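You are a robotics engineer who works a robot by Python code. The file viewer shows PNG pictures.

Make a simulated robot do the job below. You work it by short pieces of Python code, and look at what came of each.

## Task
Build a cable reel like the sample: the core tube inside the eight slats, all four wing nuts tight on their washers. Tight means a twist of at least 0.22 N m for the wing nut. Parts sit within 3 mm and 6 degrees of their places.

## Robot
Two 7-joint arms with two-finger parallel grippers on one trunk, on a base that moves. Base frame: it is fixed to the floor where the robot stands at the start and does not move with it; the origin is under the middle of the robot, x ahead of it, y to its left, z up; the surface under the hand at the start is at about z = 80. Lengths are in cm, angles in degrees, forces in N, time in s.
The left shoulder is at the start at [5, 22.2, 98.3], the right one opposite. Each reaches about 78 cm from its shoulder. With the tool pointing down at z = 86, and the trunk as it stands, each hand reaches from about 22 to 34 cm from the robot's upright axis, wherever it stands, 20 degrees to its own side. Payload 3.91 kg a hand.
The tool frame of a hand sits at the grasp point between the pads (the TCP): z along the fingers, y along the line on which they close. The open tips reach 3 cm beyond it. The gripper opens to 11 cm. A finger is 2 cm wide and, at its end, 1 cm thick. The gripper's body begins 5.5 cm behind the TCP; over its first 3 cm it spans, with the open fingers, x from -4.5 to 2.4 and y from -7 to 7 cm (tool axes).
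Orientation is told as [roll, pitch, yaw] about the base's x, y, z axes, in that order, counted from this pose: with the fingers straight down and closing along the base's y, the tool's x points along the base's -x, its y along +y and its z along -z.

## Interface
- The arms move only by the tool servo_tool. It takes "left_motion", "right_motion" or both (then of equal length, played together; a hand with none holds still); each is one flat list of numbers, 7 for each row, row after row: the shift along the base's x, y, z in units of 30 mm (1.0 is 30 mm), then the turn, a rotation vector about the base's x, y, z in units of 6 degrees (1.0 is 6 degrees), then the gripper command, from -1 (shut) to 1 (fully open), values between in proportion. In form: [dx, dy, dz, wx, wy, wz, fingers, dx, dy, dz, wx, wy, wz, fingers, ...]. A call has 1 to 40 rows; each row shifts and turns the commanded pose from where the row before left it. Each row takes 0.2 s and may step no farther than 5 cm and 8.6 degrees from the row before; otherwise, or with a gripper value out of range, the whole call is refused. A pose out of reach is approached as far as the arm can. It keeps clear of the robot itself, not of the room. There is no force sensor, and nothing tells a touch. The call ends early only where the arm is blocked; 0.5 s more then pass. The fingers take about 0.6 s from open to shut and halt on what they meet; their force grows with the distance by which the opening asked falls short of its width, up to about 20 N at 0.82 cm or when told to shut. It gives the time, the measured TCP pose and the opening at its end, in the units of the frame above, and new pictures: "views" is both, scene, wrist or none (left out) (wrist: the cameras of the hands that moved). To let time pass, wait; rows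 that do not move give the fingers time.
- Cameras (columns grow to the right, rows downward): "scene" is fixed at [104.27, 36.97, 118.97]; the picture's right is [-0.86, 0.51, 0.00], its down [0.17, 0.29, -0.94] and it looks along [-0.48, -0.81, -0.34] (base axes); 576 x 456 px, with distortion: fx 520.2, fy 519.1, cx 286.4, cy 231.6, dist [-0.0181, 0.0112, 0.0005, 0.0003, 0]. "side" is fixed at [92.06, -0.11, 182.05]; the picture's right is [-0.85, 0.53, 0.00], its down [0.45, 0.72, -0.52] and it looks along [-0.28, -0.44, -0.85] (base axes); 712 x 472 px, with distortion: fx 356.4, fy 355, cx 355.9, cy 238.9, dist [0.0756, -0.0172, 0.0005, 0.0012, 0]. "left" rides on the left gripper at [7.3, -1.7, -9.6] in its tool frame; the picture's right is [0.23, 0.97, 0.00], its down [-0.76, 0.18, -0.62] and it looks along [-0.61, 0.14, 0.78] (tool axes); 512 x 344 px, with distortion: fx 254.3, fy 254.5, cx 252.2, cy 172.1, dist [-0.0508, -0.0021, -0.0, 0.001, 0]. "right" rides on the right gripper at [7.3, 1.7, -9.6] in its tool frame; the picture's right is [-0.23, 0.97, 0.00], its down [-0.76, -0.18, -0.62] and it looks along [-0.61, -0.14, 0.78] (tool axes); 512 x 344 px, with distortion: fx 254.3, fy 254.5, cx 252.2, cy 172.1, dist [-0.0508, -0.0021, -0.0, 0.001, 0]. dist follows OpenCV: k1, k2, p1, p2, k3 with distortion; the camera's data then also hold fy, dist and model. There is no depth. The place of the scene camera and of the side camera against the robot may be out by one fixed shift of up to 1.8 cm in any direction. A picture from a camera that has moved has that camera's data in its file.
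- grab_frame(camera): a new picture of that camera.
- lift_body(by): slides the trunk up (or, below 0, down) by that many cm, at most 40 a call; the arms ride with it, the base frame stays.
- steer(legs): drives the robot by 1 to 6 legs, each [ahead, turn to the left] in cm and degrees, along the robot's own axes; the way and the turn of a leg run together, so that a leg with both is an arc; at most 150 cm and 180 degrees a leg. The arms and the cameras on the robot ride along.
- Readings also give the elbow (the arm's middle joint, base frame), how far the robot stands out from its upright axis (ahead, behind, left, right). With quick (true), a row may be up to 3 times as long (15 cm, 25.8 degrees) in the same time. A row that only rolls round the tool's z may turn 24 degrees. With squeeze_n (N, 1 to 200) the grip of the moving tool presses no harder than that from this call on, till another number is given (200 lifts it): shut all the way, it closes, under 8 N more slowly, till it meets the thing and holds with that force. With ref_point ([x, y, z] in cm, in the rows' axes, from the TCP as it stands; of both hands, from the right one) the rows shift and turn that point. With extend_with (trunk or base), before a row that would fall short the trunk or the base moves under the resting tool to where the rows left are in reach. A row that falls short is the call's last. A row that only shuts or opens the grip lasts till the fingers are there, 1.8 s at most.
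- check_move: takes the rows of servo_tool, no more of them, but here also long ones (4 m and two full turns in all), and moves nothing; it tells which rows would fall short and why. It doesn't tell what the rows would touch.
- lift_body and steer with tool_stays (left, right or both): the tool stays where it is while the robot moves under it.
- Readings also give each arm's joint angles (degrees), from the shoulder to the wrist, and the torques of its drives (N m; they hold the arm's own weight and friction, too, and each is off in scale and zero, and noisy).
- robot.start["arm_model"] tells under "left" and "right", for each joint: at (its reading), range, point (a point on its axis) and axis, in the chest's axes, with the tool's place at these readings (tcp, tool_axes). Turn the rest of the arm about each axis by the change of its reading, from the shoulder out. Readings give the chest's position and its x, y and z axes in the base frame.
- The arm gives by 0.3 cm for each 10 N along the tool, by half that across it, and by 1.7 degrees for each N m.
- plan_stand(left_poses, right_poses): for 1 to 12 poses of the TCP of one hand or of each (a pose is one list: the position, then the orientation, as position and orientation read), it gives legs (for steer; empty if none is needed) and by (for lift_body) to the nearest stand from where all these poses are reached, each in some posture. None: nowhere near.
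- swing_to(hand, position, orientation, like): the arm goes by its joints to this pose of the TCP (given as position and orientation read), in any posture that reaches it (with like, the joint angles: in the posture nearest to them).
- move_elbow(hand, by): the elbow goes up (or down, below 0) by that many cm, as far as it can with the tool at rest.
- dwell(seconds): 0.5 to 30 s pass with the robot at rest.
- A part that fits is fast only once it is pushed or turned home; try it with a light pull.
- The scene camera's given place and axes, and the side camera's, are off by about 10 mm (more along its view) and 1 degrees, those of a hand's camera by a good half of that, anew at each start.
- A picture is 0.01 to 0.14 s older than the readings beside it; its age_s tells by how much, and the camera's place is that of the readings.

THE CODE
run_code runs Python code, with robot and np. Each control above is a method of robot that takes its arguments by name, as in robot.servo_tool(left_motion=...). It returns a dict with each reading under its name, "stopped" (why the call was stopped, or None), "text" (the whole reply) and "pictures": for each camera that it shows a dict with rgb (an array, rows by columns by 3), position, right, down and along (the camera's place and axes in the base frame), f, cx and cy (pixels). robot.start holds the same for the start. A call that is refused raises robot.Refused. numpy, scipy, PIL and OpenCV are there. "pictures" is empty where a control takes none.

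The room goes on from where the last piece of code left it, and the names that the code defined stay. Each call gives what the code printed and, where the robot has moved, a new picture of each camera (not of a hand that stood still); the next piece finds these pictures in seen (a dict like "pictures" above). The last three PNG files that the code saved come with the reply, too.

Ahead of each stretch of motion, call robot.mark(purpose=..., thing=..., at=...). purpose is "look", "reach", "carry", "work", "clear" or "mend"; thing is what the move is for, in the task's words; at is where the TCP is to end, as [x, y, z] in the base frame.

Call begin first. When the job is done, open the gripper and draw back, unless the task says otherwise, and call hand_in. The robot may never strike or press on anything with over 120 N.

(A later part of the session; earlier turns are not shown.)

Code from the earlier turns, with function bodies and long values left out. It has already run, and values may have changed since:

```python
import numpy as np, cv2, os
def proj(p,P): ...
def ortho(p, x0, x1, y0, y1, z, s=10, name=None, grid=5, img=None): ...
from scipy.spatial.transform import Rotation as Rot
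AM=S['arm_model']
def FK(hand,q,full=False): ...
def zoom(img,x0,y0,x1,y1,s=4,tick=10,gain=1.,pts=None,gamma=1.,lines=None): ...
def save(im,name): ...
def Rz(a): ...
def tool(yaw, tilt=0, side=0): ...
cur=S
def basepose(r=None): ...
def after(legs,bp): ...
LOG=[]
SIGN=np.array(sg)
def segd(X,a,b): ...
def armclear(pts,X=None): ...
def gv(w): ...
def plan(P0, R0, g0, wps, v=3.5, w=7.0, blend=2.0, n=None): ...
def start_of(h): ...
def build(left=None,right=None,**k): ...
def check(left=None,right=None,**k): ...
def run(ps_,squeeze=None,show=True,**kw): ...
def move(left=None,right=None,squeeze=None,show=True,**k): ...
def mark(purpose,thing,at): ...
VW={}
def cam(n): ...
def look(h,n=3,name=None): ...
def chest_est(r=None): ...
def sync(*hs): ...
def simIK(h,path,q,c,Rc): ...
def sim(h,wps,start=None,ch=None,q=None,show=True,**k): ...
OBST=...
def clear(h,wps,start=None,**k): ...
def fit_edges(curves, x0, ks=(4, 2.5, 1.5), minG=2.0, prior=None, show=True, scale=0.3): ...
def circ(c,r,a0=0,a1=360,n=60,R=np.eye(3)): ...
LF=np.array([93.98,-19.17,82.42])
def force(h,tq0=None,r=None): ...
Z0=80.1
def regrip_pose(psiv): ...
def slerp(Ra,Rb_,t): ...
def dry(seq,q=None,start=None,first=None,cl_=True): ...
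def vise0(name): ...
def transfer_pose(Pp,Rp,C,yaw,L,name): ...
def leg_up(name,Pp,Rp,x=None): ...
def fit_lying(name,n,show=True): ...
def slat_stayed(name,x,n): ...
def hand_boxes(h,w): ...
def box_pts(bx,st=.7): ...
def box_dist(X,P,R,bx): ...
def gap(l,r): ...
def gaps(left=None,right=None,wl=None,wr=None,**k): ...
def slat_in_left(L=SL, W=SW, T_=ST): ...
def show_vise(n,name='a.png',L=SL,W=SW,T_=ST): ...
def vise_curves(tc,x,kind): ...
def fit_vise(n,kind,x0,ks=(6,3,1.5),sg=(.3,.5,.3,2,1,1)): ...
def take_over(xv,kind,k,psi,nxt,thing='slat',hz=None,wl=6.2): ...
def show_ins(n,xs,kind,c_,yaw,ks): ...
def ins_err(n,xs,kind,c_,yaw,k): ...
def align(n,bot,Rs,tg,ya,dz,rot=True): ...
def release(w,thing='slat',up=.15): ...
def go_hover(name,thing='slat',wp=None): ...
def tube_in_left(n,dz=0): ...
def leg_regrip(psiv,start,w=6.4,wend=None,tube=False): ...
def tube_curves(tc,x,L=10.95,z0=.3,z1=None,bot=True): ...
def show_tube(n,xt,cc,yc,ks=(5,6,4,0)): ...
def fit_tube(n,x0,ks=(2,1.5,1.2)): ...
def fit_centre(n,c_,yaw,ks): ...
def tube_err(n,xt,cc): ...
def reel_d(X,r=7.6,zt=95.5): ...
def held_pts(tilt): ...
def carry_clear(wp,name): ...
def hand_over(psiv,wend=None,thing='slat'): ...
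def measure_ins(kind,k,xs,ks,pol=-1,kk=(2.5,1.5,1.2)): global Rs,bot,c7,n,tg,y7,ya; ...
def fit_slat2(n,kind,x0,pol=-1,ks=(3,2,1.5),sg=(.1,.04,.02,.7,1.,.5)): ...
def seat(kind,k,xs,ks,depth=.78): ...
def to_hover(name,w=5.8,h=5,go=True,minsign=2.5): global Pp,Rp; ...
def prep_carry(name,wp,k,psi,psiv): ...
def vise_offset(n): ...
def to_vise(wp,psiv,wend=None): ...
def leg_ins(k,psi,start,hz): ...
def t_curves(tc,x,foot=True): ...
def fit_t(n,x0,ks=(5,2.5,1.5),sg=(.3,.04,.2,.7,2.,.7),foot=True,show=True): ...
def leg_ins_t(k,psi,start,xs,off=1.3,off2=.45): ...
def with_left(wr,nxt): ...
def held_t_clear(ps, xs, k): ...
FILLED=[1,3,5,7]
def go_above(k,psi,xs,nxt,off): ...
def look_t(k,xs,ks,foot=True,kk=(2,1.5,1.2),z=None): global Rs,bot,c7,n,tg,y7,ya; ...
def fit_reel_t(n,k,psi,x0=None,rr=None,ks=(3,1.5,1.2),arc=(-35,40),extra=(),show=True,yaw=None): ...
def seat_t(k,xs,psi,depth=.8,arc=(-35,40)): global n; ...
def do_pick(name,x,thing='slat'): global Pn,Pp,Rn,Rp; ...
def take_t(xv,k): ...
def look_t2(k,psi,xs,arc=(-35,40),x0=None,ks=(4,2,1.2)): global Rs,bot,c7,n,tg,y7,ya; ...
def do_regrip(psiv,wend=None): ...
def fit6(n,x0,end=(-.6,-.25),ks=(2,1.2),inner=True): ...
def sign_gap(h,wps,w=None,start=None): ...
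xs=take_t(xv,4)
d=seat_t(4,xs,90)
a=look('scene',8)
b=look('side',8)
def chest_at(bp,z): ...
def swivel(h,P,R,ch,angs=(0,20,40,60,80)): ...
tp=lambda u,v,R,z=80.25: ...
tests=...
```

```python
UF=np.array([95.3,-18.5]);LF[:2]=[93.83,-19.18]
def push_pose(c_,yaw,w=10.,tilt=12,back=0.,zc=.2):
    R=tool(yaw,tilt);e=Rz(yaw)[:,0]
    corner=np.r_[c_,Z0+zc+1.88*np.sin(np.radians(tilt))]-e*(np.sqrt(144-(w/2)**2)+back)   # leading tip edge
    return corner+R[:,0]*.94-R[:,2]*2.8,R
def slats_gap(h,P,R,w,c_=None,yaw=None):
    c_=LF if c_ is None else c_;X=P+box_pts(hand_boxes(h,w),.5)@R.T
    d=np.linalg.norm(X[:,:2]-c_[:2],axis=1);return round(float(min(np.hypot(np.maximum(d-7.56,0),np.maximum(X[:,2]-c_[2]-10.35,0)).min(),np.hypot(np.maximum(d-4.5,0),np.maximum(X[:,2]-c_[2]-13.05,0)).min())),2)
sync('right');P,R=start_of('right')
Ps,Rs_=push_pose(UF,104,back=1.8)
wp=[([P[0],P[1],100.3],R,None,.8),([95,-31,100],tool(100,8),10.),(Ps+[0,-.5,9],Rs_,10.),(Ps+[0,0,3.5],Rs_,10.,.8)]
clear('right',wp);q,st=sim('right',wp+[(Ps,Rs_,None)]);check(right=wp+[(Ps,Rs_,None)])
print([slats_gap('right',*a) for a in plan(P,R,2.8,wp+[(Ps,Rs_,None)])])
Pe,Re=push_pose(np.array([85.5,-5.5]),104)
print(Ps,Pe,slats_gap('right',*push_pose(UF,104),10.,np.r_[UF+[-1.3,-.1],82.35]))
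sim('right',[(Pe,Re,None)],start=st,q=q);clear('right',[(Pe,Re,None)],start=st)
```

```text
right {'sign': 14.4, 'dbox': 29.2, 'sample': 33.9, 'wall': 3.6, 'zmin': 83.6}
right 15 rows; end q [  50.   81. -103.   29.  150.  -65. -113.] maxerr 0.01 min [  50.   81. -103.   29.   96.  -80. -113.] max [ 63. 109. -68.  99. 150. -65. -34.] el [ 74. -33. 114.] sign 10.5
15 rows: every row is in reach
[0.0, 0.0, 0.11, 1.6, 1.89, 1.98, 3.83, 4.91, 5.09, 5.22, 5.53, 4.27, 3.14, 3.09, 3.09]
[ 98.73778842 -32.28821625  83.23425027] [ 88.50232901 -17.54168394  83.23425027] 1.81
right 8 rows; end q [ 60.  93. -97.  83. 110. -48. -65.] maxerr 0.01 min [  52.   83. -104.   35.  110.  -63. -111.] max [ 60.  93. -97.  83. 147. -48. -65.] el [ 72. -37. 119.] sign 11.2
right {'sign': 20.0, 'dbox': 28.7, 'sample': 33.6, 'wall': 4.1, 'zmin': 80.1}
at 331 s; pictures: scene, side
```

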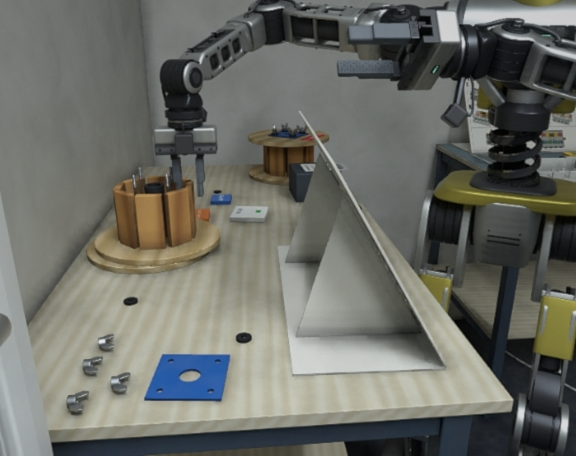

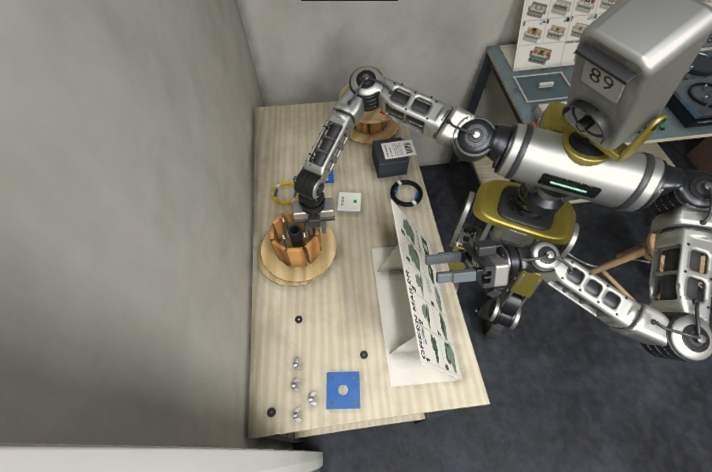

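```python
Ps,Rs_=push_pose(UF,101,back=1.5)
wp=[([P[0],P[1],100.3],R,None,.8),([94.5,-31,100],tool(98,8),10.),(Ps+[0,-.4,9],Rs_,10.),(Ps+[0,0,3.5],Rs_,10.,.8)]
mark('reach','upper flange',Ps);move(right=wp)
n=look('right',3);p=cam(n)
ls=[proj(p,circ(np.r_[UF,z],12,200,360,40)[0]) for z in(80.1,81.3)]+[proj(p,circ(np.r_[LF[:2],z],12,200,360,40)[0]) for z in(82.35,)]
save(zoom(p['rgb'],0,0,512,240,3,20,gamma=.8,lines=ls),'a.png')
```

```text
r at [ 97.92 -32.29  86.84] err [-0.03 -0.14  0.11] [ 0.1 -0.4  0.1] w 9.98 q [58.6, 91.4, -101.1, 45.2, 136.8, -63.5, -102.3] el [ 72.7 -36.7 118.3]
  t 334.3 rows 13 chest z 118.97
at 334 s; pictures: scene, right, side, a.png
```

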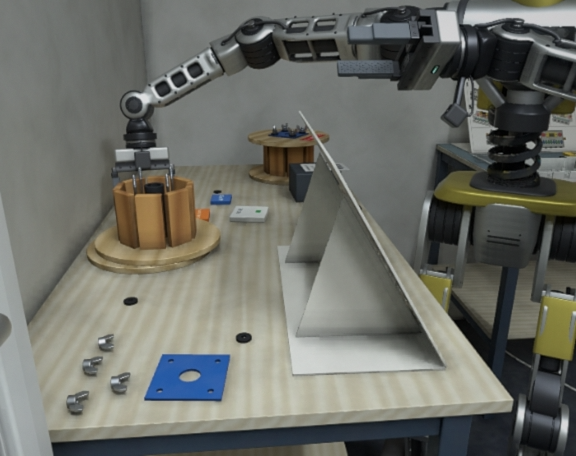

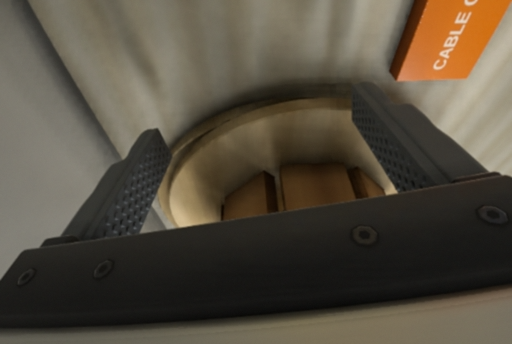

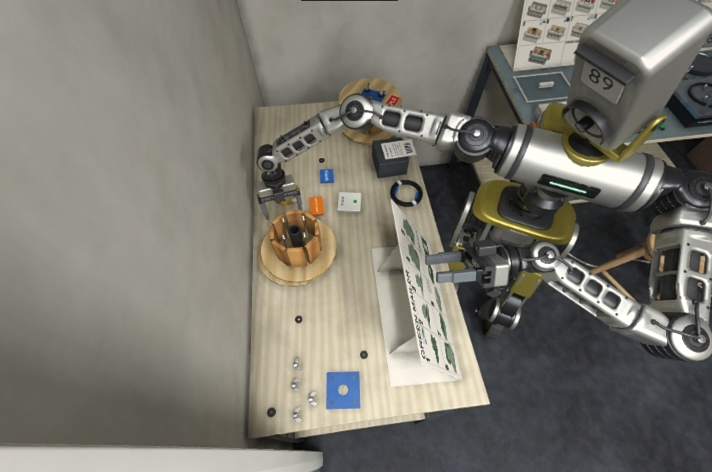

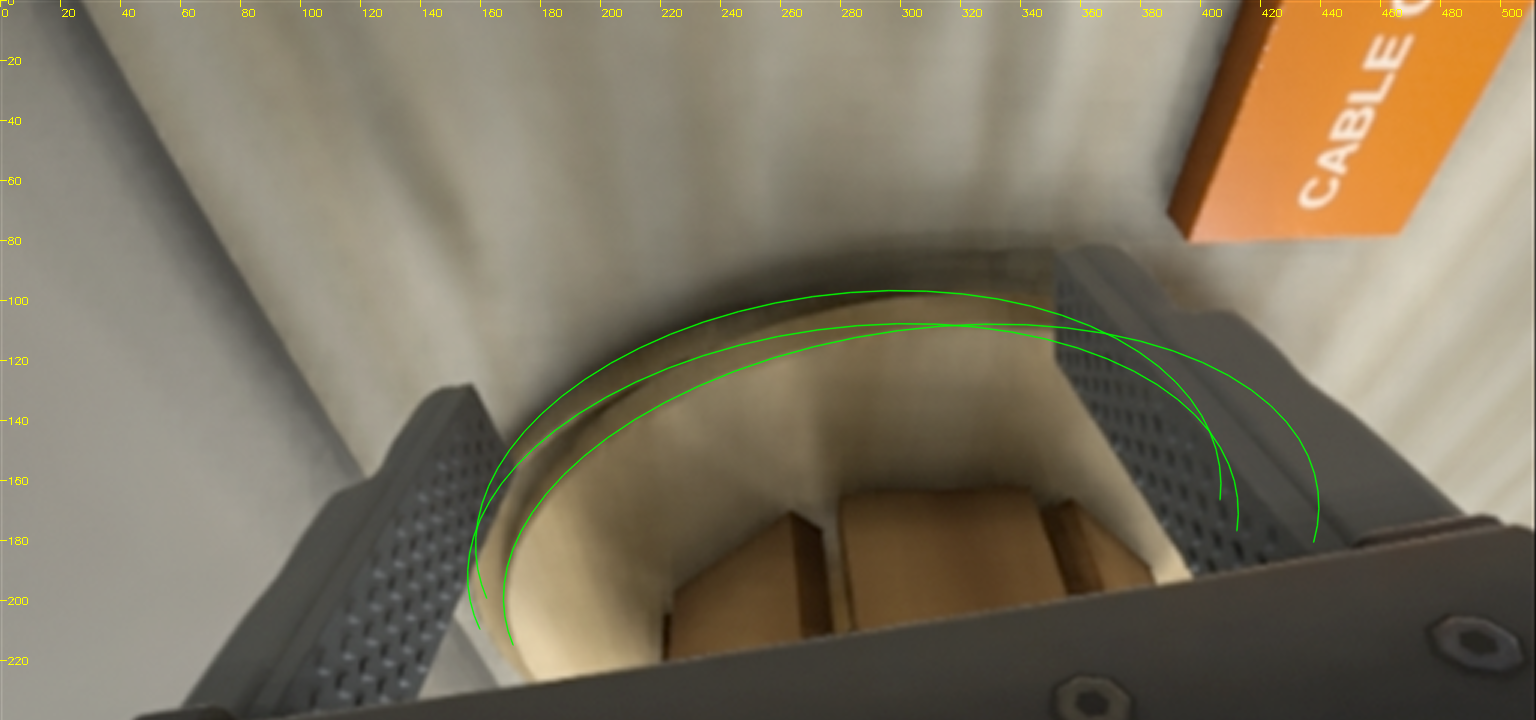

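```python
P0_,R0_=push_pose(UF,101,back=1.5);P1_,R1_=push_pose(UF,101,back=-.3);P2_,R2_=push_pose(np.array([94.2,-14.8]),103);P3_,R3_=push_pose(np.array([85.6,-5.6]),110)
mark('reach','upper flange',P0_);move(right=[(P0_-[0,0,.05],R0_,None,.5)])
tq0=np.array(cur['right_joint torques'])
mark('work','upper flange',P3_)
move(right=[(P1_,R1_,None,.12),(P2_,R2_,None,.2)],blend=2)
print(force('right',tq0)[0])
n=look('right',3);p=cam(n);c_=np.array([94.2,-14.8])
ls=[proj(p,circ(np.r_[c_,z],12,200,360,40)[0]) for z in(80.1,81.3)]
save(zoom(p['rgb'],0,0,512,240,3,20,gamma=.8,lines=ls),'a.png')
```

```text
r at [ 98.04 -32.2   83.24] err [ 0.08 -0.04  0.06] [ 0.2 -0.4  0.1] w 9.98 q [52.2, 85.3, -104.7, 38.2, 147.9, -60.7, -108.2] el [ 73.4 -34.9 115.6]
  t 335.6 rows 5 chest z 118.97
  r at [ 97.18 -27.23  83.4 ] err [ 0.19 -0.34  0.16] [-0.2 -0.4 -0.3] w 9.98 q [57.5, 86.9, -101.0, 49.3, 134.3, -57.6, -96.9] el [ 73.3 -35.1 116.9]
  t 338.4 rows 12 chest z 118.98
[ 0.9 -7.5  1.1]
at 338 s; pictures: scene, right, side, a.png
```

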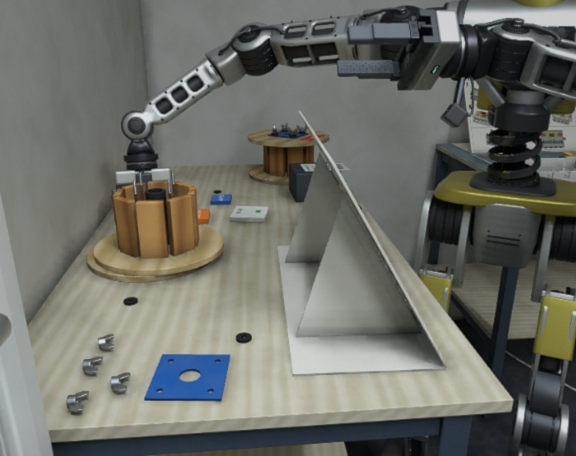

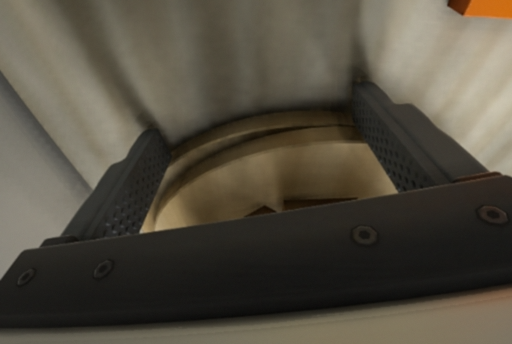

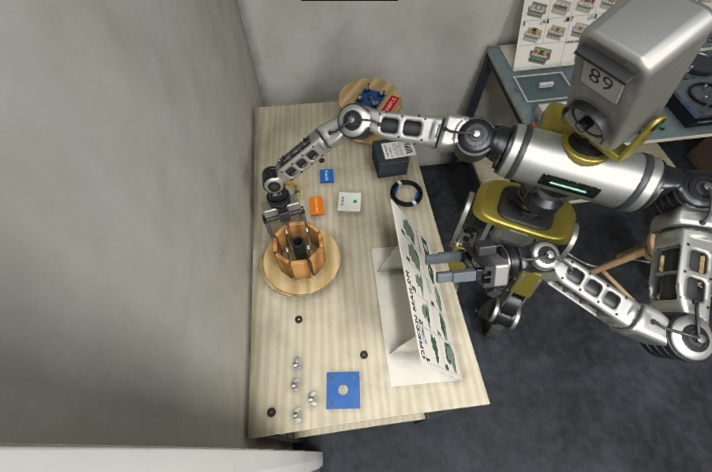

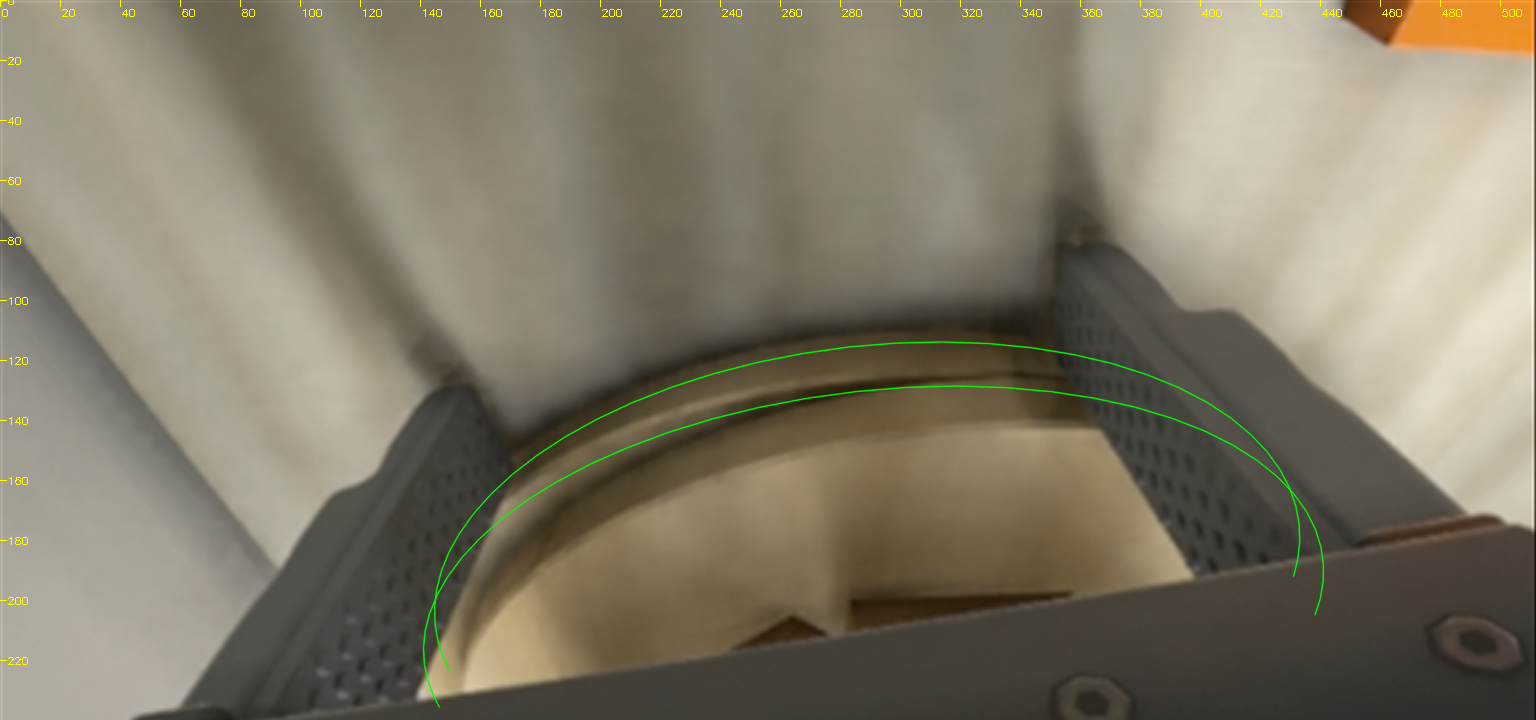

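```python
move(right=[(P3_,R3_,None,.24)],blend=3)
print(force('right',tq0)[0])
n=look('right',3);p=cam(n)
def fit_disc(n,c0,z,a0,a1,r=12.,ks=(6,3,1.5)):
    p=cam(n);return fit_edges(lambda x:[(p,*circ(np.r_[x,z],r,a0,a1,30))],c0,ks)
a=look('side',4);ps_=cam(a)
save(ortho(ps_,68,110,-25,34,81.3,14,grid=5),'b.png')
c_=np.array([85.6,-5.6])
ls=[proj(p,circ(np.r_[c_,z],12,200,360,40)[0]) for z in(80.1,81.3)]
save(zoom(p['rgb'],0,0,512,240,3,20,gamma=.8,lines=ls),'a.png')
```

```text
r at [ 90.2  -17.57  83.46] err [ 0.36 -0.31  0.22] [-0.  -0.6 -0.9] w 9.98 q [59.8, 91.1, -95.1, 78.2, 112.3, -50.9, -73.0] el [ 72.8 -36.7 117.6]
  t 342.2 rows 18 chest z 118.97
[  4.3 -10.9   1.1]
at 342 s; pictures: scene, right, side, b.png, a.png
```

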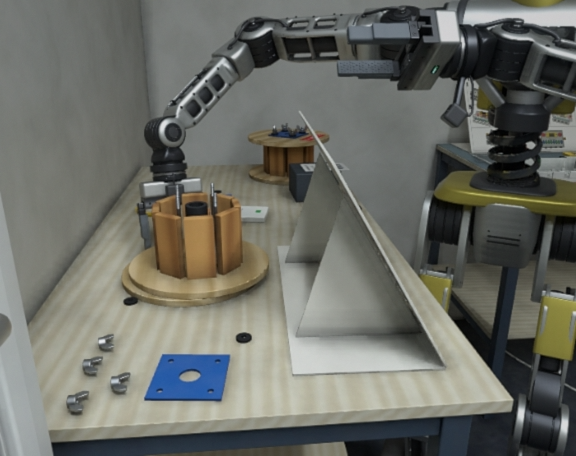

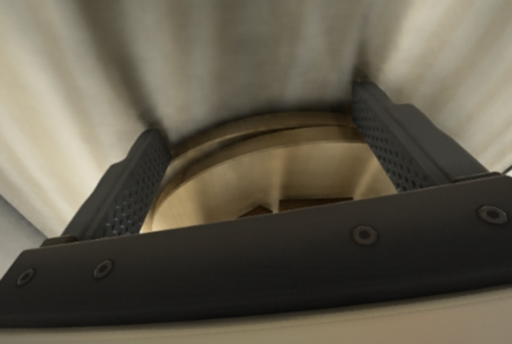

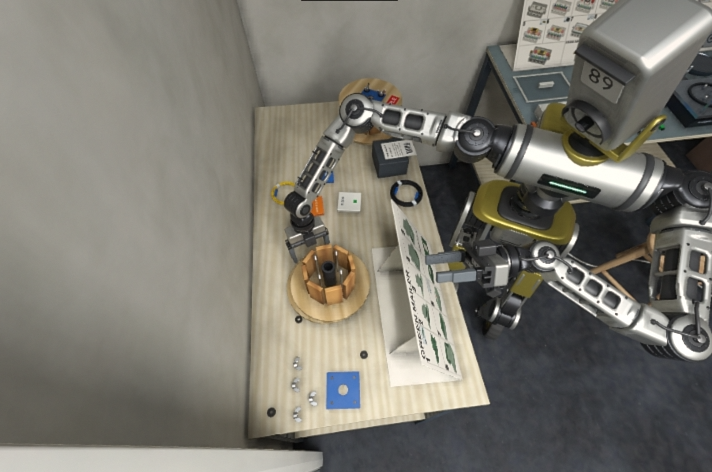

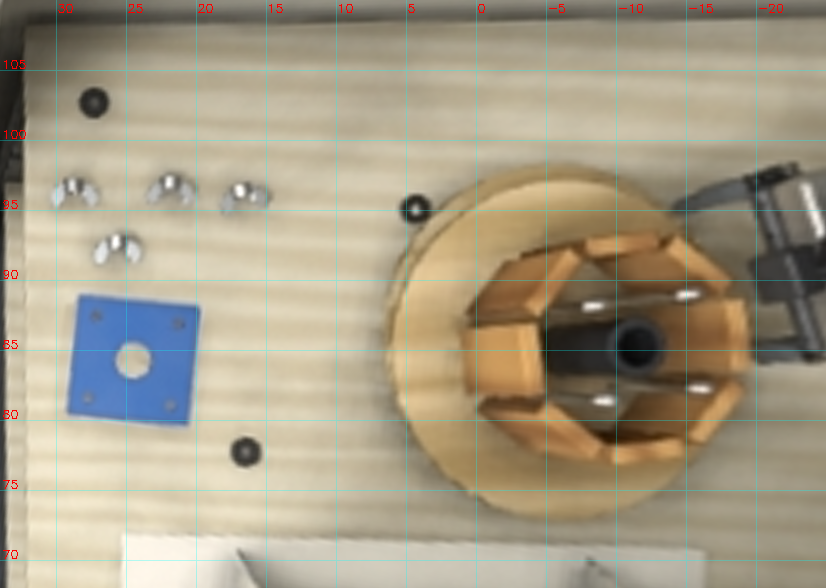

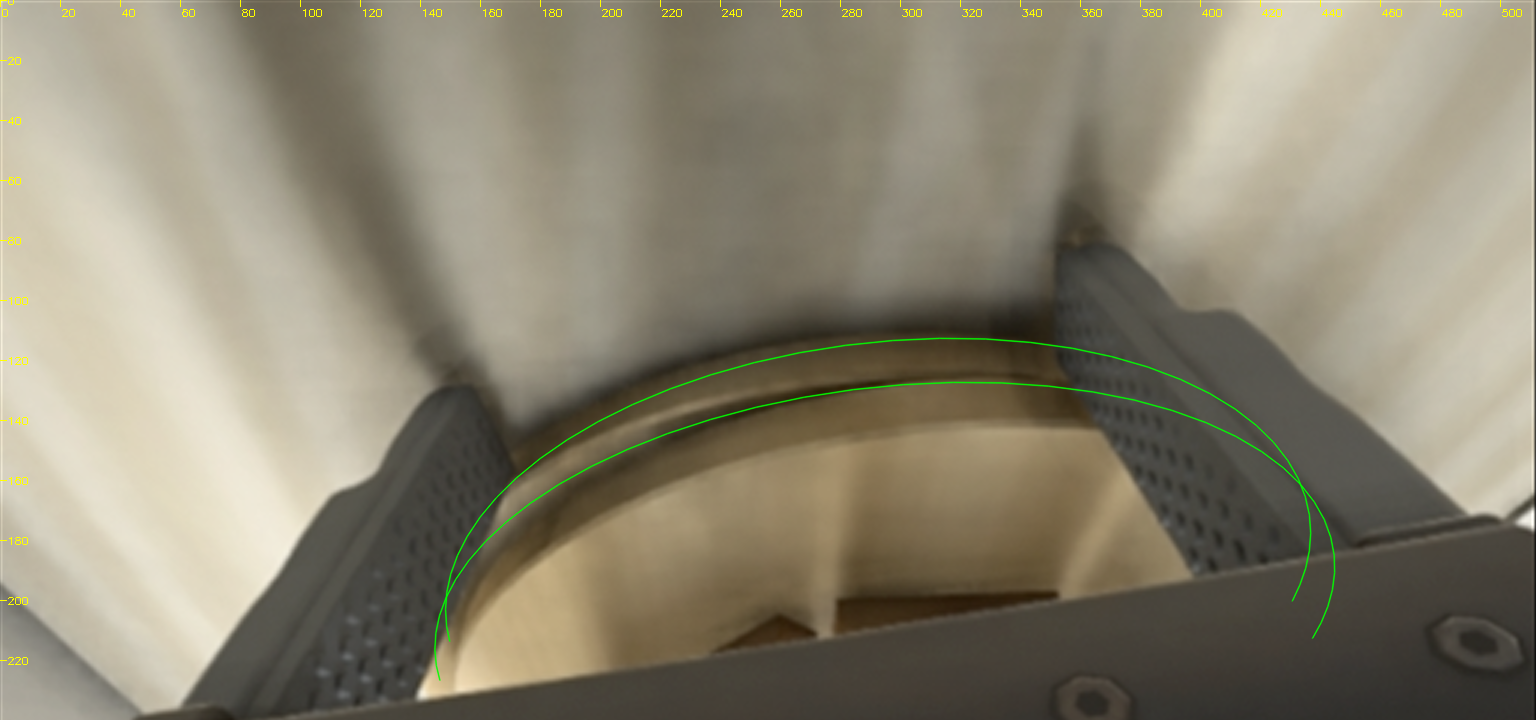

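```python
UF=np.array([86.15,-6.15]);LF[:2]=[85.2,-5.8];LFyaw=6.
sync('right');P,R=start_of('right')
bp0=basepose();legs=[[0,24],[15.7,0]];bp2=after(legs,bp0);print(bp0,bp2)
def carried(P,R,b0,b1,dz=0):
    Rd=Rz(b1[2]-b0[2]);return np.r_[b1[:2],dz]+Rd@(P-np.r_[b0[:2],0]),Rd@R
wp=[(P+Rz(110)@[-2,0,1.5],R,None,.5),(P+Rz(110)@[-3.5,0,9],R,7),([88,-21,99],tool(156,-20),4.6)]
q,st=sim('right',wp);clear('right',wp);print([slats_gap('right',*a) for a in plan(P,R,10,wp)])
st2=carried(*st,bp0,bp2,4.6);ch2=chest_at(bp2,123.6);print(st2[0])
def nutpose(c_,yaw,flip,t=None,zc=.12,along=0):
    # fingers point along yaw and down; c_: point of the table under the grip
    t=t or (48 if flip else 42);R=tool(yaw+180,-t) if flip else tool(yaw,t)
    low=np.r_[c_[:2],Z0+zc]+Rz(yaw)@[along,0,0];dn=R[:,0]*(-1 if flip else 1)
    return low-dn*.94-R[:,2]*2.8,R
NUT={'N4':(92,25.7),'N3':(95.5,28.7),'N2':(95.8,22),'N1':(95.5,16.5)}
PUT={'N4':(100,-27.5),'N3':(100,-21.5),'N2':(96,-27.5),'N1':(96,-21.5)}
def roll(R,a): return R@Rz(a)
qq=q;s_=st2;flip=True
for k_ in NUT:
    Pn_,Rn_=nutpose(NUT[k_],0,flip);Pq,Rq=nutpose(PUT[k_],-15,not flip)
    print(k_,flip);w=[(Pn_+[0,0,5],Rn_,None),(Pn_,Rn_,None)];qq,s_=sim('right',w,start=s_,ch=ch2,q=qq)
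    sg=1 if flip else -1
    w=[(Pn_+[0,0,8],Rn_,None),([98,8,104],roll(Rn_,60*sg),None),([98,-12,104],roll(Rq,-50*sg),None),(Pq+[0,0,6],Rq,None),(Pq,Rq,None)];qq,s_=sim('right',w,start=s_,ch=ch2,q=qq,w=12)
    flip=not flip
    if k_!='N1':
        w=[(Pq+[0,0,6],Rq,None),([98,-12,104],Rq,None),([98,8,104],Rq,None)];qq,s_=sim('right',w,start=s_,ch=ch2,q=qq)
```

```text
[ 24.25063125 -15.61039986  60.05      ] [25.87810172  0.00502008 84.05      ]
right 14 rows; end q [ 63. 109. -74. 112.  74. -78. -88.] maxerr 0.0 min [ 60.  92. -95.  78.  74. -78. -88.] max [ 65. 109. -74. 112. 113. -51. -74.] el [ 68. -43. 123.] sign 12.7
right {'sign': 14.0, 'dbox': 30.7, 'sample': 38.6, 'wall': 11.1, 'zmin': 80.5}
[2.28, 3.21, 4.23, 6.03, 7.46, 7.26, 6.89, 6.47, 6.11, 5.9, 5.87, 5.99, 6.17, 6.26]
[ 86.30819584  21.01057959 103.6       ]
N4 True
right 9 rows; end q [ 46.  75. -94.  85.  26. -65. -48.] maxerr 0.01 min [ 46.  75. -94.  85.  26. -76. -87.] max [ 62. 108. -76. 111.  71. -65. -48.] el [ 77.   6. 117.] sign 4.0
right 26 rows; end q [ 105.  143. -142.   56.   53.  -10.   61.] maxerr 0.01 min [  46.   77. -142.   56.   27.  -71.  -53.] max [105. 147. -90. 112.  53. -10.  63.] el [ 65. -21. 116.] sign 2.4
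right 16 rows; end q [ 66. 121. -90. 106.  51. -68. 101.] maxerr 0.01 min [  66.  121. -141.   59.   46.  -68.   61.] max [103. 147. -90. 108.  53. -11. 101.] el [ 74. -12. 129.] sign 3.0
N3 False
right 11 rows; end q [  57.   72. -102.   72.   40.  -54.  120.] maxerr 0.01 min [  57.   72. -102.   72.   40.  -68.  102.] max [ 66. 120. -90. 105.  51. -54. 120.] el [ 77.   9. 117.] sign 6.3
right 24 rows; end q [ 103.  141. -146.   70.    2.  -22.  -64.] maxerr 0.02 min [  45.   74. -146.   70.   -9.  -64.  -64.] max [103. 141. -91. 109.  51. -22. 119.] el [ 66. -21. 117.] sign 1.5
right 15 rows; end q [ 45. 121. -82. 108.  47. -62. -65.] maxerr 0.02 min [  45.  121. -145.   72.    3.  -62.  -65.] max [101. 142. -82. 111.  47. -23. -62.] el [ 74.  -9. 133.] sign 2.1
N2 True
right 10 rows; end q [ 39.  80. -90.  83.  25. -58. -48.] maxerr 0.01 min [ 39.  80. -90.  83.  25. -63. -64.] max [ 45. 120. -82. 108.  46. -58. -48.] el [ 78.   4. 118.] sign 6.2
right 25 rows; end q [  99.  147. -145.   68.   17.  -12.  100.] maxerr 0.01 min [  39.   81. -145.   68.   17.  -62.  -53.] max [ 99. 147. -86. 112.  51. -12. 101.] el [ 63. -23. 118.] sign 3.0
right 16 rows; end q [ 38. 123. -78. 106.  58. -56. 111.] maxerr 0.02 min [  38.  123. -144.   70.   18.  -56.  100.] max [ 96. 147. -78. 108.  58. -12. 111.] el [ 74.  -9. 135.] sign 3.5
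N1 False
right 9 rows; end q [ 33.  88. -90.  89.  27. -49. 134.] maxerr 0.01 min [ 33.  88. -90.  89.  27. -55. 112.] max [ 38. 122. -78. 106.  56. -49. 134.] el [ 78.   1. 121.] sign 7.5
right 22 rows; end q [  18.   83. -145.   80.  -19.  -47.   50.] maxerr 0.01 min [  16.   83. -145.   80.  -25.  -52.   26.] max [ 38. 135. -78. 109.  48. -23. 133.] el [ 78.  -0. 119.] sign 7.1
at 342 s; pictures: none, as the robot has not moved
```

```python
def simq(h,wps,start,ch,q,**k):
    path=plan(*start,5.,wps,**k);o=simIK(h,path,q,*ch);Q=np.array([a[0] for a in o])
    return o[-1][0],path[-1][:2],min(armclear(a[2]) for a in o),max(a[1] for a in o),Q
def nut_seq(bp2,z,q,st2,PUT,flip=True,yp=-15,show=True):
    ch2=chest_at(bp2,z);out=[]
    for k_ in NUT:
        Pn_,Rn_=nutpose(NUT[k_],0,flip);Pq,Rq=nutpose(PUT[k_],yp,not flip)
        w=[(Pn_+[0,0,5],Rn_,None),(Pn_,Rn_,None)];q,st2,c1,e1,Q=simq('right',w,st2,ch2,q)
        sg=1 if flip else -1
        w=[(Pn_+[0,0,6],Rn_,None),([99,8,101],roll(Rn_,60*sg),None),([99,-12,101],roll(Rq,-50*sg),None),(Pq+[0,0,6],Rq,None),(Pq,Rq,None)];q,st2,c2,e2,Q2=simq('right',w,st2,ch2,q,w=12)
        out.append((float(c1),float(c2),round(max(e1,e2),1),q.round().astype(int).tolist()))
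        flip=not flip
        w=[(Pq+[0,0,6],Rq,None),([99,-12,101],Rq,None),([99,8,101],Rq,None)];q,st2,c3,e3,Q=simq('right',w,st2,ch2,q)
    return out
for bp2 in [(25.8,0,84),(25.8,2,72),(25.8,7,60),(25.8,4,60),(25.8,9,50)]:
    d=bp2[2]-bp0[2]
    wp=[(P+Rz(110)@[-2,0,1.5],R,None,.5),(P+Rz(110)@[-3.5,0,9],R,7),([88,-21,99],tool(180-d,-20),4.6)]
    q,st=sim('right',wp,show=False);st2=carried(*st,bp0,np.array(bp2),4.6)
    print(bp2)
    for o in nut_seq(bp2,123.6,q,st2,{'N4':(100.5,-27),'N3':(100.5,-21.3),'N2':(96.5,-27),'N1':(96.5,-21.3)}): print('   ',o)
```

```text
(25.8, 0, 84)
    (3.9, 1.9, np.float64(0.0), [107, 144, -140, 56, 56, -13, 55])
    (6.3, 1.7, np.float64(0.0), [104, 140, -147, 69, 3, -22, -64])
    (6.2, 2.8, np.float64(0.0), [100, 147, -143, 68, 23, -12, 94])
    (7.4, 7.3, np.float64(0.0), [19, 83, -146, 79, -19, -46, 50])
(25.8, 2, 72)
    (3.6, 2.9, np.float64(0.0), [114, 135, -140, 62, 43, -19, 61])
    (5.8, 1.4, np.float64(0.0), [113, 133, -146, 73, 9, -27, -80])
    (6.0, 2.8, np.float64(0.0), [114, 146, -132, 73, 35, -25, 58])
    (7.4, 1.2, np.float64(0.0), [106, 136, -146, 83, 1, -31, -69])
(25.8, 7, 60)
    (2.4, 1.5, np.float64(0.0), [126, 126, -146, 58, 49, -21, 48])
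    (5.3, -0.9, np.float64(0.0), [132, 132, -146, 70, 17, -29, -108])
    (5.6, -1.0, np.float64(0.0), [137, 146, -125, 70, 37, -36, 27])
    (7.0, -0.1, np.float64(0.0), [122, 134, -146, 80, 9, -31, -94])
(25.8, 4, 60)
    (1.6, 2.0, np.float64(0.7), [65, 93, -145, 65, -11, -14, 171])
    (-4.4, -4.2, np.float64(0.0), [5, 90, -82, 73, -5, -29, -15])
    (7.3, 6.9, np.float64(10.4), [68, 99, -147, 75, -17, -21, 172])
    (-2.5, -2.0, np.float64(0.0), [-1, 93, -81, 84, -8, -37, -9])
(25.8, 9, 50)
    (0.2, 0.6, np.float64(0.0), [48, 85, -123, 56, -19, -8, 172])
    (-0.8, -0.3, np.float64(0.0), [46, 85, -114, 67, -1, -24, -31])
    (0.5, 0.9, np.float64(0.0), [73, 92, -146, 69, -15, -16, 163])
    (0.7, 1.1, np.float64(0.0), [38, 90, -107, 78, -6, -31, -26])
at 342 s; pictures: none, as the robot has not moved
```

```python
def flat_pose(c_,yaw,tilt,zc=.03,ahead=None,z0=None):
    # pads' low corner zc above the support, the part's centre a little ahead of that corner
    R=tool(yaw,tilt);z0=Z0 if z0 is None else z0
    if tilt<1: return np.r_[c_[:2],z0+zc]-R[:,2]*2.8,R
    ahead=min(.94,.11/np.tan(np.radians(tilt))) if ahead is None else ahead
    low=np.r_[c_[:2],z0+zc]-Rz(yaw)@[ahead,0,0];return low-R[:,0]*.94-R[:,2]*2.8,R
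def elbow_up(h,q,ch,by):
    P_,R_,pt,_=FK(h,np.array(q,float),True);z0_=pt[3][2];q=np.array(q,float);rg=np.array(AM[h]['range'])
    for i in range(400):
        p_,r_,pt,ax=FK(h,q,True);J=np.vstack([np.cross(ax,p_-pt).T,ax.T*20]);nv=np.linalg.svd(J)[2][-1]
        dz=FK(h,q+nv*.5,True)[2][3][2]-pt[3][2];s=np.sign(dz)*np.sign(by)
        if abs(pt[3][2]-z0_)>=abs(by) or abs(dz)<.003: break
        e=np.r_[P_-p_,Rot.from_matrix(R_@r_.T).as_rotvec()*20];q2=q+s*nv*.7+np.degrees(np.linalg.pinv(J)@e)
        if (q2<rg[:,0]).any() or (q2>rg[:,1]).any(): break
        q=q2
    return q
WASH={'W1':(83.87,-57.16),'W2':(77.67,16.17),'W3':(95.18,3.97),'W4':(102.9,27.15)}
WPUT={'W1':(104.2,11),'W3':(104.2,15.5),'W2':(104,20)}
NPUT={'N4':(99.8,24.6),'N3':(99.8,19.9),'N2':(99.8,15.2),'N1':(99.8,10.5)}
def round_sim(bp2,z,up,yW1=90):
    d=bp2[2]-bp0[2];ch2=chest_at(bp2,z);ch0=chest_est()
    Pw,Rw=flat_pose(WASH['W1'],yW1,12)
    wp=[(P+Rz(110)@[-2,0,1.5],R,None,.5),(P+Rz(110)@[-5,0,6],R,7),(Pw+[0,0,4],Rw,3.6),(Pw,Rw,None),(Pw+[0,0,5],Rw,None),([88,-34,100],tool(10-d,12),None)]
    q,st,c1,e1,Q=simq('right',wp,(P,R),ch0,cur['right_joint angles']);print('W1',c1,round(e1,1),q.round(),Q.min(0).round(),Q.max(0).round())
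    st=carried(*st,bp0,np.array(bp2),z-ch0[0][2]);print(st[0].round())
    q=elbow_up('right',q,ch2,up) if up else q;print(q.round())
    def go(tag,w,**k):
        nonlocal q,st
        q,st,c1,e1,Q=simq('right',w,st,ch2,q,**k);print('  ',tag,c1,round(e1,1),q.round().astype(int).tolist(),'q7',Q[:,6].min().round(),Q[:,6].max().round())
    def hop(tag,Pn_,Rn_,h=4,**k): go(tag,[(st[0]+[0,0,h],None,None),(Pn_+[0,0,h],Rn_,None),(Pn_,Rn_,None)],**k)
    go('W1 put',[(flat_pose(WPUT['W1'],5,14)[0]+[0,0,6],tool(5,14),None),(*flat_pose(WPUT['W1'],5,14),None)])
    hop('W3',*flat_pose(WASH['W3'],45,14));hop('W3 put',*flat_pose(WPUT['W3'],5,14))
    hop('W2',*flat_pose(WASH['W2'],130,14));hop('W2 put',*flat_pose(WPUT['W2'],5,14))
    hop('plate',*flat_pose((84.3,24.4),-6,8));hop('plate put',*flat_pose((102.8,3),0,8))
    flip=False
    for k_ in NUT:
        Pn_,Rn_=nutpose(NUT[k_],0,flip);Pq,Rq=nutpose(NPUT[k_],-20,not flip,zc=.7);sg=1 if flip else -1
        hop(k_,Pn_,Rn_);go(k_+' put',[(Pn_+[0,0,5],Rn_,None),((Pn_+Pq)/2+[0,0,6],roll(Rn_,90*sg),None),(Pq+[0,0,4],Rq,None),(Pq,Rq,None)],w=12);flip=not flip
    Ps,Rs_=push_pose(UF,92,back=1.5);go('push0',[(st[0]+[0,0,8],None,None),([99,-5,102],tool(50,20),None),(Ps+[0,0,18],Rs_,None),(Ps,Rs_,None)])
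    go('push1',[(*push_pose(np.array([85.5,25.7]),92),None)])
    go('lift',[(st[0]+[0,0,18],None,None),([85,25.7,101],tool(51),None),([85,25.7,96],tool(51),None)])
    go('set',[([85,25.7,98],tool(51),None),([86,-9,98],tool(51),None),([86,-9,95],tool(51),None)])
for bp2,up in[((25.55,5.4,86.5),0),((25.55,5.4,86.5),8),((25.7,8,77),8)]:
    print(bp2,up);round_sim(bp2,119,up,yW1=0)
```

```text
(25.55, 5.4, 86.5) 0
W1 13.5 0.0 [  4. 138. -71. 104. 143. -29.  31.] [   4.   92. -132.   69.  113.  -59.  -77.] [ 69. 138. -71. 104. 143. -26.  31.]
[ 91.  17. 100.]
[  4. 138. -71. 104. 143. -29.  31.]
   W1 put 7.8 0.0 [19, 96, -93, 53, 154, -32, 10] q7 10.0 30.0
   W3 8.3 0.0 [55, 116, -126, 79, 158, -22, -45] q7 -45.0 11.0
   W3 put 7.2 0.0 [5, 94, -71, 51, 140, -35, 21] q7 -45.0 22.0
   W2 6.7 0.0 [42, 115, -105, 109, 124, -23, -82] q7 -82.0 22.0
   W2 put 5.9 0.0 [-2, 90, -50, 48, 121, -42, 32] q7 -82.0 32.0
   plate 6.5 0.0 [-38, 120, -37, 100, 114, -15, 90] q7 32.0 90.0
   plate put 7.1 0.0 [57, 100, -135, 49, 164, -40, 1] q7 1.0 89.0
   N4 5.3 5.0 [-63, 139, -41, 100, 157, 18, 62] q7 3.0 82.0
Traceback (most recent call last):
  File "code146", line 44, in <module>
    print(bp2,up);round_sim(bp2,119,up,yW1=0)
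                  ~~~~~~~~~^^^^^^^^^^^^^^^^^^
  File "code146", line 38, in round_sim
    hop(k_,Pn_,Rn_);go(k_+' put',[(Pn_+[0,0,5],Rn_,None),((Pn_+Pq)/2+[0,0,6],roll(Rn_,90*sg),None),(Pq+[0,0,4],Rq,None),(Pq,Rq,None)],w=12);flip=not flip
                    ~~^^^^^^^^^^^^^^^^^^^^^^^^^^^^^^^^^^^^^^^^^^^^^^^^^^^^^^^^^^^^^^^^^^^^^^^^^^^^^^^^^^^^^^^^^^^^^^^^^^^^^^^^^^^^^^^^^^^^^
TypeError: round_sim.<locals>.go() got multiple values for argument 'w'
at 342 s; pictures: none, as the robot has not moved
```

```python
def swiv(h,q,ch):
    pt=FK(h,np.array(q,float),True)[2]@ch[1].T+ch[0];s=-1 if h=='right' else 1;a=pt[5]-pt[1];a/=np.linalg.norm(a)
    side=np.cross([0,0,1.],a)*s;side/=np.linalg.norm(side);upv=np.cross(a,side)*s;e=pt[3]-pt[1];return round(float(np.degrees(np.arctan2(e@upv,e@side))))
def set_swiv(h,q,ch,tg_):
    P_,R_,pt,_=FK(h,np.array(q,float),True);q=np.array(q,float);rg=np.array(AM[h]['range'])
    for i in range(600):
        s0=swiv(h,q,ch)
        if abs(s0-tg_)<1: break
        p_,r_,pt,ax=FK(h,q,True);J=np.vstack([np.cross(ax,p_-pt).T,ax.T*20]);nv=np.linalg.svd(J)[2][-1]
        dz=FK(h,q+nv*.5,True)[2][3][2]-pt[3][2];s=np.sign(dz)*np.sign(tg_-s0)*(1 if s0<88 else -1)
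        e=np.r_[P_-p_,Rot.from_matrix(R_@r_.T).as_rotvec()*20];q2=q+s*nv*.7+np.degrees(np.linalg.pinv(J)@e)
        if (q2<rg[:,0]).any() or (q2>rg[:,1]).any(): break
        q=q2
    return q
def round_sim(bp2,z,sw0,sw1=None,sw2=None,yW1=0,flip=False):
    d=bp2[2]-bp0[2];ch2=chest_at(bp2,z);ch0=chest_est()
    Pw,Rw=flat_pose(WASH['W1'],yW1,14)
    wp=[(P+Rz(110)@[-2,0,1.5],R,None,.5),(P+Rz(110)@[-5,0,6],R,7),(Pw+[0,0,4],Rw,3.6),(Pw,Rw,None),(Pw+[0,0,5],Rw,None),([88,-34,100],tool(10-d,12),None)]
    q,st,c1,e1,Q=simq('right',wp,(P,R),ch0,cur['right_joint angles']);print('W1',c1,round(e1,1),q.round(),swiv('right',q,ch0))
    st=carried(*st,bp0,np.array(bp2),z-ch0[0][2])
    if sw0: q=set_swiv('right',q,ch2,sw0);print(q.round())
    def go(tag,wps,**k):
        nonlocal q,st
        q,st,c1,e1,Q=simq('right',wps,st,ch2,q,**k);print('  ',tag,c1,round(e1,1),q.round().astype(int).tolist(),'sw',swiv('right',q,ch2),'q6',np.abs(Q[:,5]).min().round(),'q7',Q[:,6].min().round(),Q[:,6].max().round())
    def hop(tag,Pn_,Rn_,h=4,**k): go(tag,[(st[0]+[0,0,h],None,None),(Pn_+[0,0,h],Rn_,None),(Pn_,Rn_,None)],**k)
    go('W1 put',[(flat_pose(WPUT['W1'],5,14)[0]+[0,0,6],tool(5,14),None),(*flat_pose(WPUT['W1'],5,14),None)])
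    hop('W3',*flat_pose(WASH['W3'],45,14));hop('W3 put',*flat_pose(WPUT['W3'],5,14))
    hop('W2',*flat_pose(WASH['W2'],130,14));hop('W2 put',*flat_pose(WPUT['W2'],5,14))
    hop('plate',*flat_pose((84.3,24.4),-6,8));hop('plate put',*flat_pose((102.8,3),0,8))
    if sw1: q=set_swiv('right',q,ch2,sw1)
    for k_ in NUT:
        Pn_,Rn_=nutpose(NUT[k_],0,flip);Pq,Rq=nutpose(NPUT[k_],-20,not flip,zc=.7);sg=1 if flip else -1
        hop(k_,Pn_,Rn_);go(k_+' put',[(Pn_+[0,0,5],Rn_,None),((Pn_+Pq)/2+[0,0,6],roll(Rn_,90*sg),None),(Pq+[0,0,4],Rq,None),(Pq,Rq,None)],w=12);flip=not flip
    if sw2: q=set_swiv('right',q,ch2,sw2)
    Ps,Rs_=push_pose(UF,92,back=1.5);go('push0',[(st[0]+[0,0,8],None,None),([99,-5,102],tool(50,20),None),(Ps+[0,0,18],Rs_,None),(Ps,Rs_,None)])
    go('push1',[(*push_pose(np.array([85.5,25.7]),92),None)])
    go('lift',[(st[0]+[0,0,18],None,None),([85,25.7,101],tool(51),None),([85,25.7,96],tool(51),None)])
    go('set',[([85,25.7,98],tool(51),None),([86,-9,98],tool(51),None),([86,-9,95],tool(51),None)])
for a in[((25.55,5.4,86.5),121,50),((25.7,8,77),121,50)]:
    print(a);round_sim(*a)
```

```text
((25.55, 5.4, 86.5), 121, 50)
W1 13.5 0.0 [  3. 138. -71. 104. 145. -28.  29.] 74
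[ 28. 132. -73. 104. 114. -43.  50.]
   W1 put 8.5 0.0 [47, 93, -120, 49, 152, -32, 10] sw 71 q6 32.0 q7 10.0 48.0
   W3 9.0 0.0 [73, 118, -134, 76, 136, -25, -32] sw 56 q6 25.0 q7 -32.0 15.0
   W3 put 7.9 0.0 [39, 90, -104, 47, 139, -35, 21] sw 63 q6 26.0 q7 -31.0 24.0
   W2 6.6 0.0 [62, 115, -119, 107, 111, -28, -74] sw 49 q6 27.0 q7 -74.0 25.0
   W2 put 6.7 0.0 [40, 86, -95, 44, 126, -40, 30] sw 53 q6 28.0 q7 -74.0 32.0
   plate 7.4 0.0 [38, 99, -86, 98, 80, -43, 99] sw 41 q6 41.0 q7 31.0 99.0
   plate put 7.5 0.5 [70, 99, -147, 49, 161, -37, 2] sw 76 q6 35.0 q7 2.0 99.0
   N4 5.1 0.0 [16, 91, -69, 97, 30, -57, 134] sw 43 q6 16.0 q7 1.0 134.0
   N4 put 4.6 0.0 [6, 80, -46, 73, 37, -67, -56] sw 28 q6 51.0 q7 -56.0 133.0
   N3 5.2 0.0 [2, 84, -48, 87, 26, -61, -53] sw 33 q6 61.0 q7 -56.0 -53.0
   N3 put 5.8 0.0 [14, 91, -67, 79, 49, -53, 129] sw 46 q6 53.0 q7 -53.0 129.0
   N2 7.3 0.0 [12, 95, -72, 92, 30, -46, 136] sw 53 q6 46.0 q7 128.0 136.0
   N2 put 7.4 0.0 [-56, 104, -21, 84, 45, -44, -24] sw 76 q6 34.0 q7 -24.0 136.0
   N1 6.1 0.0 [-44, 103, -37, 98, 14, -48, -11] sw 80 q6 39.0 q7 -23.0 -6.0
   N1 put 6.1 0.0 [14, 99, -85, 86, 42, -40, 145] sw 68 q6 40.0 q7 -8.0 145.0
   push0 4.1 0.0 [90, 142, -146, 52, -34, 55, 60] sw 53 q6 2.0 q7 54.0 144.0
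   push1 4.4 0.0 [43, 112, -111, 95, -38, 19, 113] sw 64 q6 19.0 q7 61.0 113.0
   lift 10.6 0.0 [-18, 131, -50, 99, -24, 33, 172] sw 77 q6 20.0 q7 114.0 172.0
   set 12.3 0.0 [39, 138, -122, 95, -27, 35, 124] sw 75 q6 31.0 q7 123.0 171.0
((25.7, 8, 77), 121, 50)
W1 13.5 0.0 [  8. 137. -72. 104. 142. -30.  21.] 70
[ 29. 133. -75. 104. 116. -42.  38.]
   W1 put 7.6 0.0 [27, 89, -81, 51, 122, -37, 25] sw 51 q6 37.0 q7 25.0 37.0
   W3 8.1 0.0 [51, 107, -117, 78, 146, -22, -36] sw 63 q6 22.0 q7 -36.0 25.0
   W3 put 6.3 0.0 [23, 84, -66, 49, 108, -44, 33] sw 38 q6 22.0 q7 -34.0 33.0
   W2 6.8 0.0 [36, 106, -93, 107, 112, -26, -72] sw 51 q6 26.0 q7 -72.0 34.0
   W2 put 4.8 0.0 [29, 79, -60, 45, 95, -50, 37] sw 25 q6 27.0 q7 -72.0 39.0
   plate 5.3 0.0 [24, 91, -63, 97, 75, -52, 98] sw 29 q6 51.0 q7 38.0 98.0
   plate put 7.5 0.0 [34, 92, -103, 48, 150, -40, 8] sw 68 q6 37.0 q7 8.0 98.0
   N4 5.0 0.0 [23, 83, -65, 96, 27, -63, 122] sw 27 q6 27.0 q7 9.0 122.0
   N4 put 3.1 0.0 [31, 73, -64, 73, 32, -71, -60] sw 18 q6 61.0 q7 -61.0 122.0
   N3 3.5 0.0 [28, 76, -67, 86, 22, -65, -61] sw 21 q6 65.0 q7 -63.0 -61.0
   N3 put 4.3 0.0 [23, 82, -62, 79, 41, -62, 120] sw 28 q6 62.0 q7 -62.0 120.0
   N2 6.1 0.0 [19, 88, -66, 92, 28, -53, 123] sw 36 q6 53.0 q7 119.0 123.0
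   N2 put 6.7 0.0 [2, 86, -50, 84, 33, -62, -49] sw 37 q6 48.0 q7 -49.0 122.0
   N1 6.2 0.0 [-3, 92, -57, 98, 15, -54, -39] sw 51 q6 54.0 q7 -49.0 -38.0
   N1 put 6.3 0.0 [26, 94, -83, 86, 40, -49, 132] sw 50 q6 48.0 q7 -38.0 132.0
   push0 5.1 0.0 [86, 132, -146, 57, -30, 51, 60] sw 57 q6 6.0 q7 30.0 131.0
   push1 5.4 0.0 [28, 106, -90, 96, -50, 21, 124] sw 59 q6 20.0 q7 61.0 124.0
   lift 10.6 0.0 [-30, 137, -35, 99, -21, 33, 171] sw 79 q6 21.0 q7 125.0 171.0
   set 12.3 0.0 [29, 133, -110, 97, -25, 33, 124] sw 76 q6 30.0 q7 124.0 171.0
at 342 s; pictures: none, as the robot has not moved
```

```python
sync('right');P,R=start_of('right')
Pw,Rw=flat_pose(WASH['W1'],-10,14)
wp=[(P+Rz(110)@[-2,0,1.5],R,None,.4),(P+Rz(110)@[-6,0,7],R,8),([87,-42,92],tool(40,12),4),(Pw+[0,0,3.5],Rw,3.6)]
clear('right',wp);q,st=sim('right',wp+[(Pw,Rw,None)]);r=check(right=wp);print(swiv('right',q,chest_est()))
print([slats_gap('right',*a) for a in plan(P,R,10,wp)][:10])
assert 'every row' in r['text']
mark('clear','upper flange',wp[1][0]);ps=build(right=wp)
mark('reach','washer',Pw);run(ps)
def fit_washer(n,c0,z=None,ks=(8,3,1.5),name='a.png'):
    p=cam(n);z=z or Z0+.25;x0=np.r_[c0[:2],1.1,.33]
    az=np.degrees(np.arctan2(*(np.array(c0[:2])-p['position'][:2])[::-1]))
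    cv_=lambda x:[(p,*circ(np.r_[x[:2],z],x[2],az-100,az+100,24)),(p,*circ(np.r_[x[:2],z-.25],x[2],az+115,az+245,14))]
    x=fit_edges(cv_,x0,ks,prior=lambda y:(y-x0)/[1,1,.05,.05]);u_,v_=proj(p,np.r_[x[:2],z][None])[0]
    save(zoom(p['rgb'],u_-70,v_-50,u_+70,v_+70,7,10,gamma=.7,lines=[proj(p,c_[1]) for c_ in cv_(x)]),name);return x
n=look('right',3);xw=fit_washer(n,WASH['W1'])
```

```text
right {'sign': 21.6, 'dbox': 8.7, 'sample': 7.4, 'wall': 10.5, 'zmin': 80.5}
right 24 rows; end q [  73.  124. -136.   71.  137.  -28.  -12.] maxerr 0.01 min [  58.   92. -136.   71.  113.  -61.  -78.] max [ 73. 129. -91.  90. 137. -28. -11.] el [ 61. -49. 122.] sign 13.5
23 rows: every row is in reach
59
[2.21, 3.03, 4.47, 6.58, 8.92, 10.6, 12.02, 13.52, 15.08, 16.71]
  r at [ 83.49 -56.88  86.44] err [-0.17  0.24 -0.13] [ 0.2 -0.1  1. ] w 3.68 q [65.5, 127.8, -128.2, 75.1, 136.2, -29.5, -11.7] el [ 59.8 -48.7 124.5]
  t 347.2 rows 23 chest z 118.97
  fit [ 83.761 -57.386   1.111   0.33 ] n 42 med px 0.07
at 347 s; pictures: scene, right, side, a.png
```

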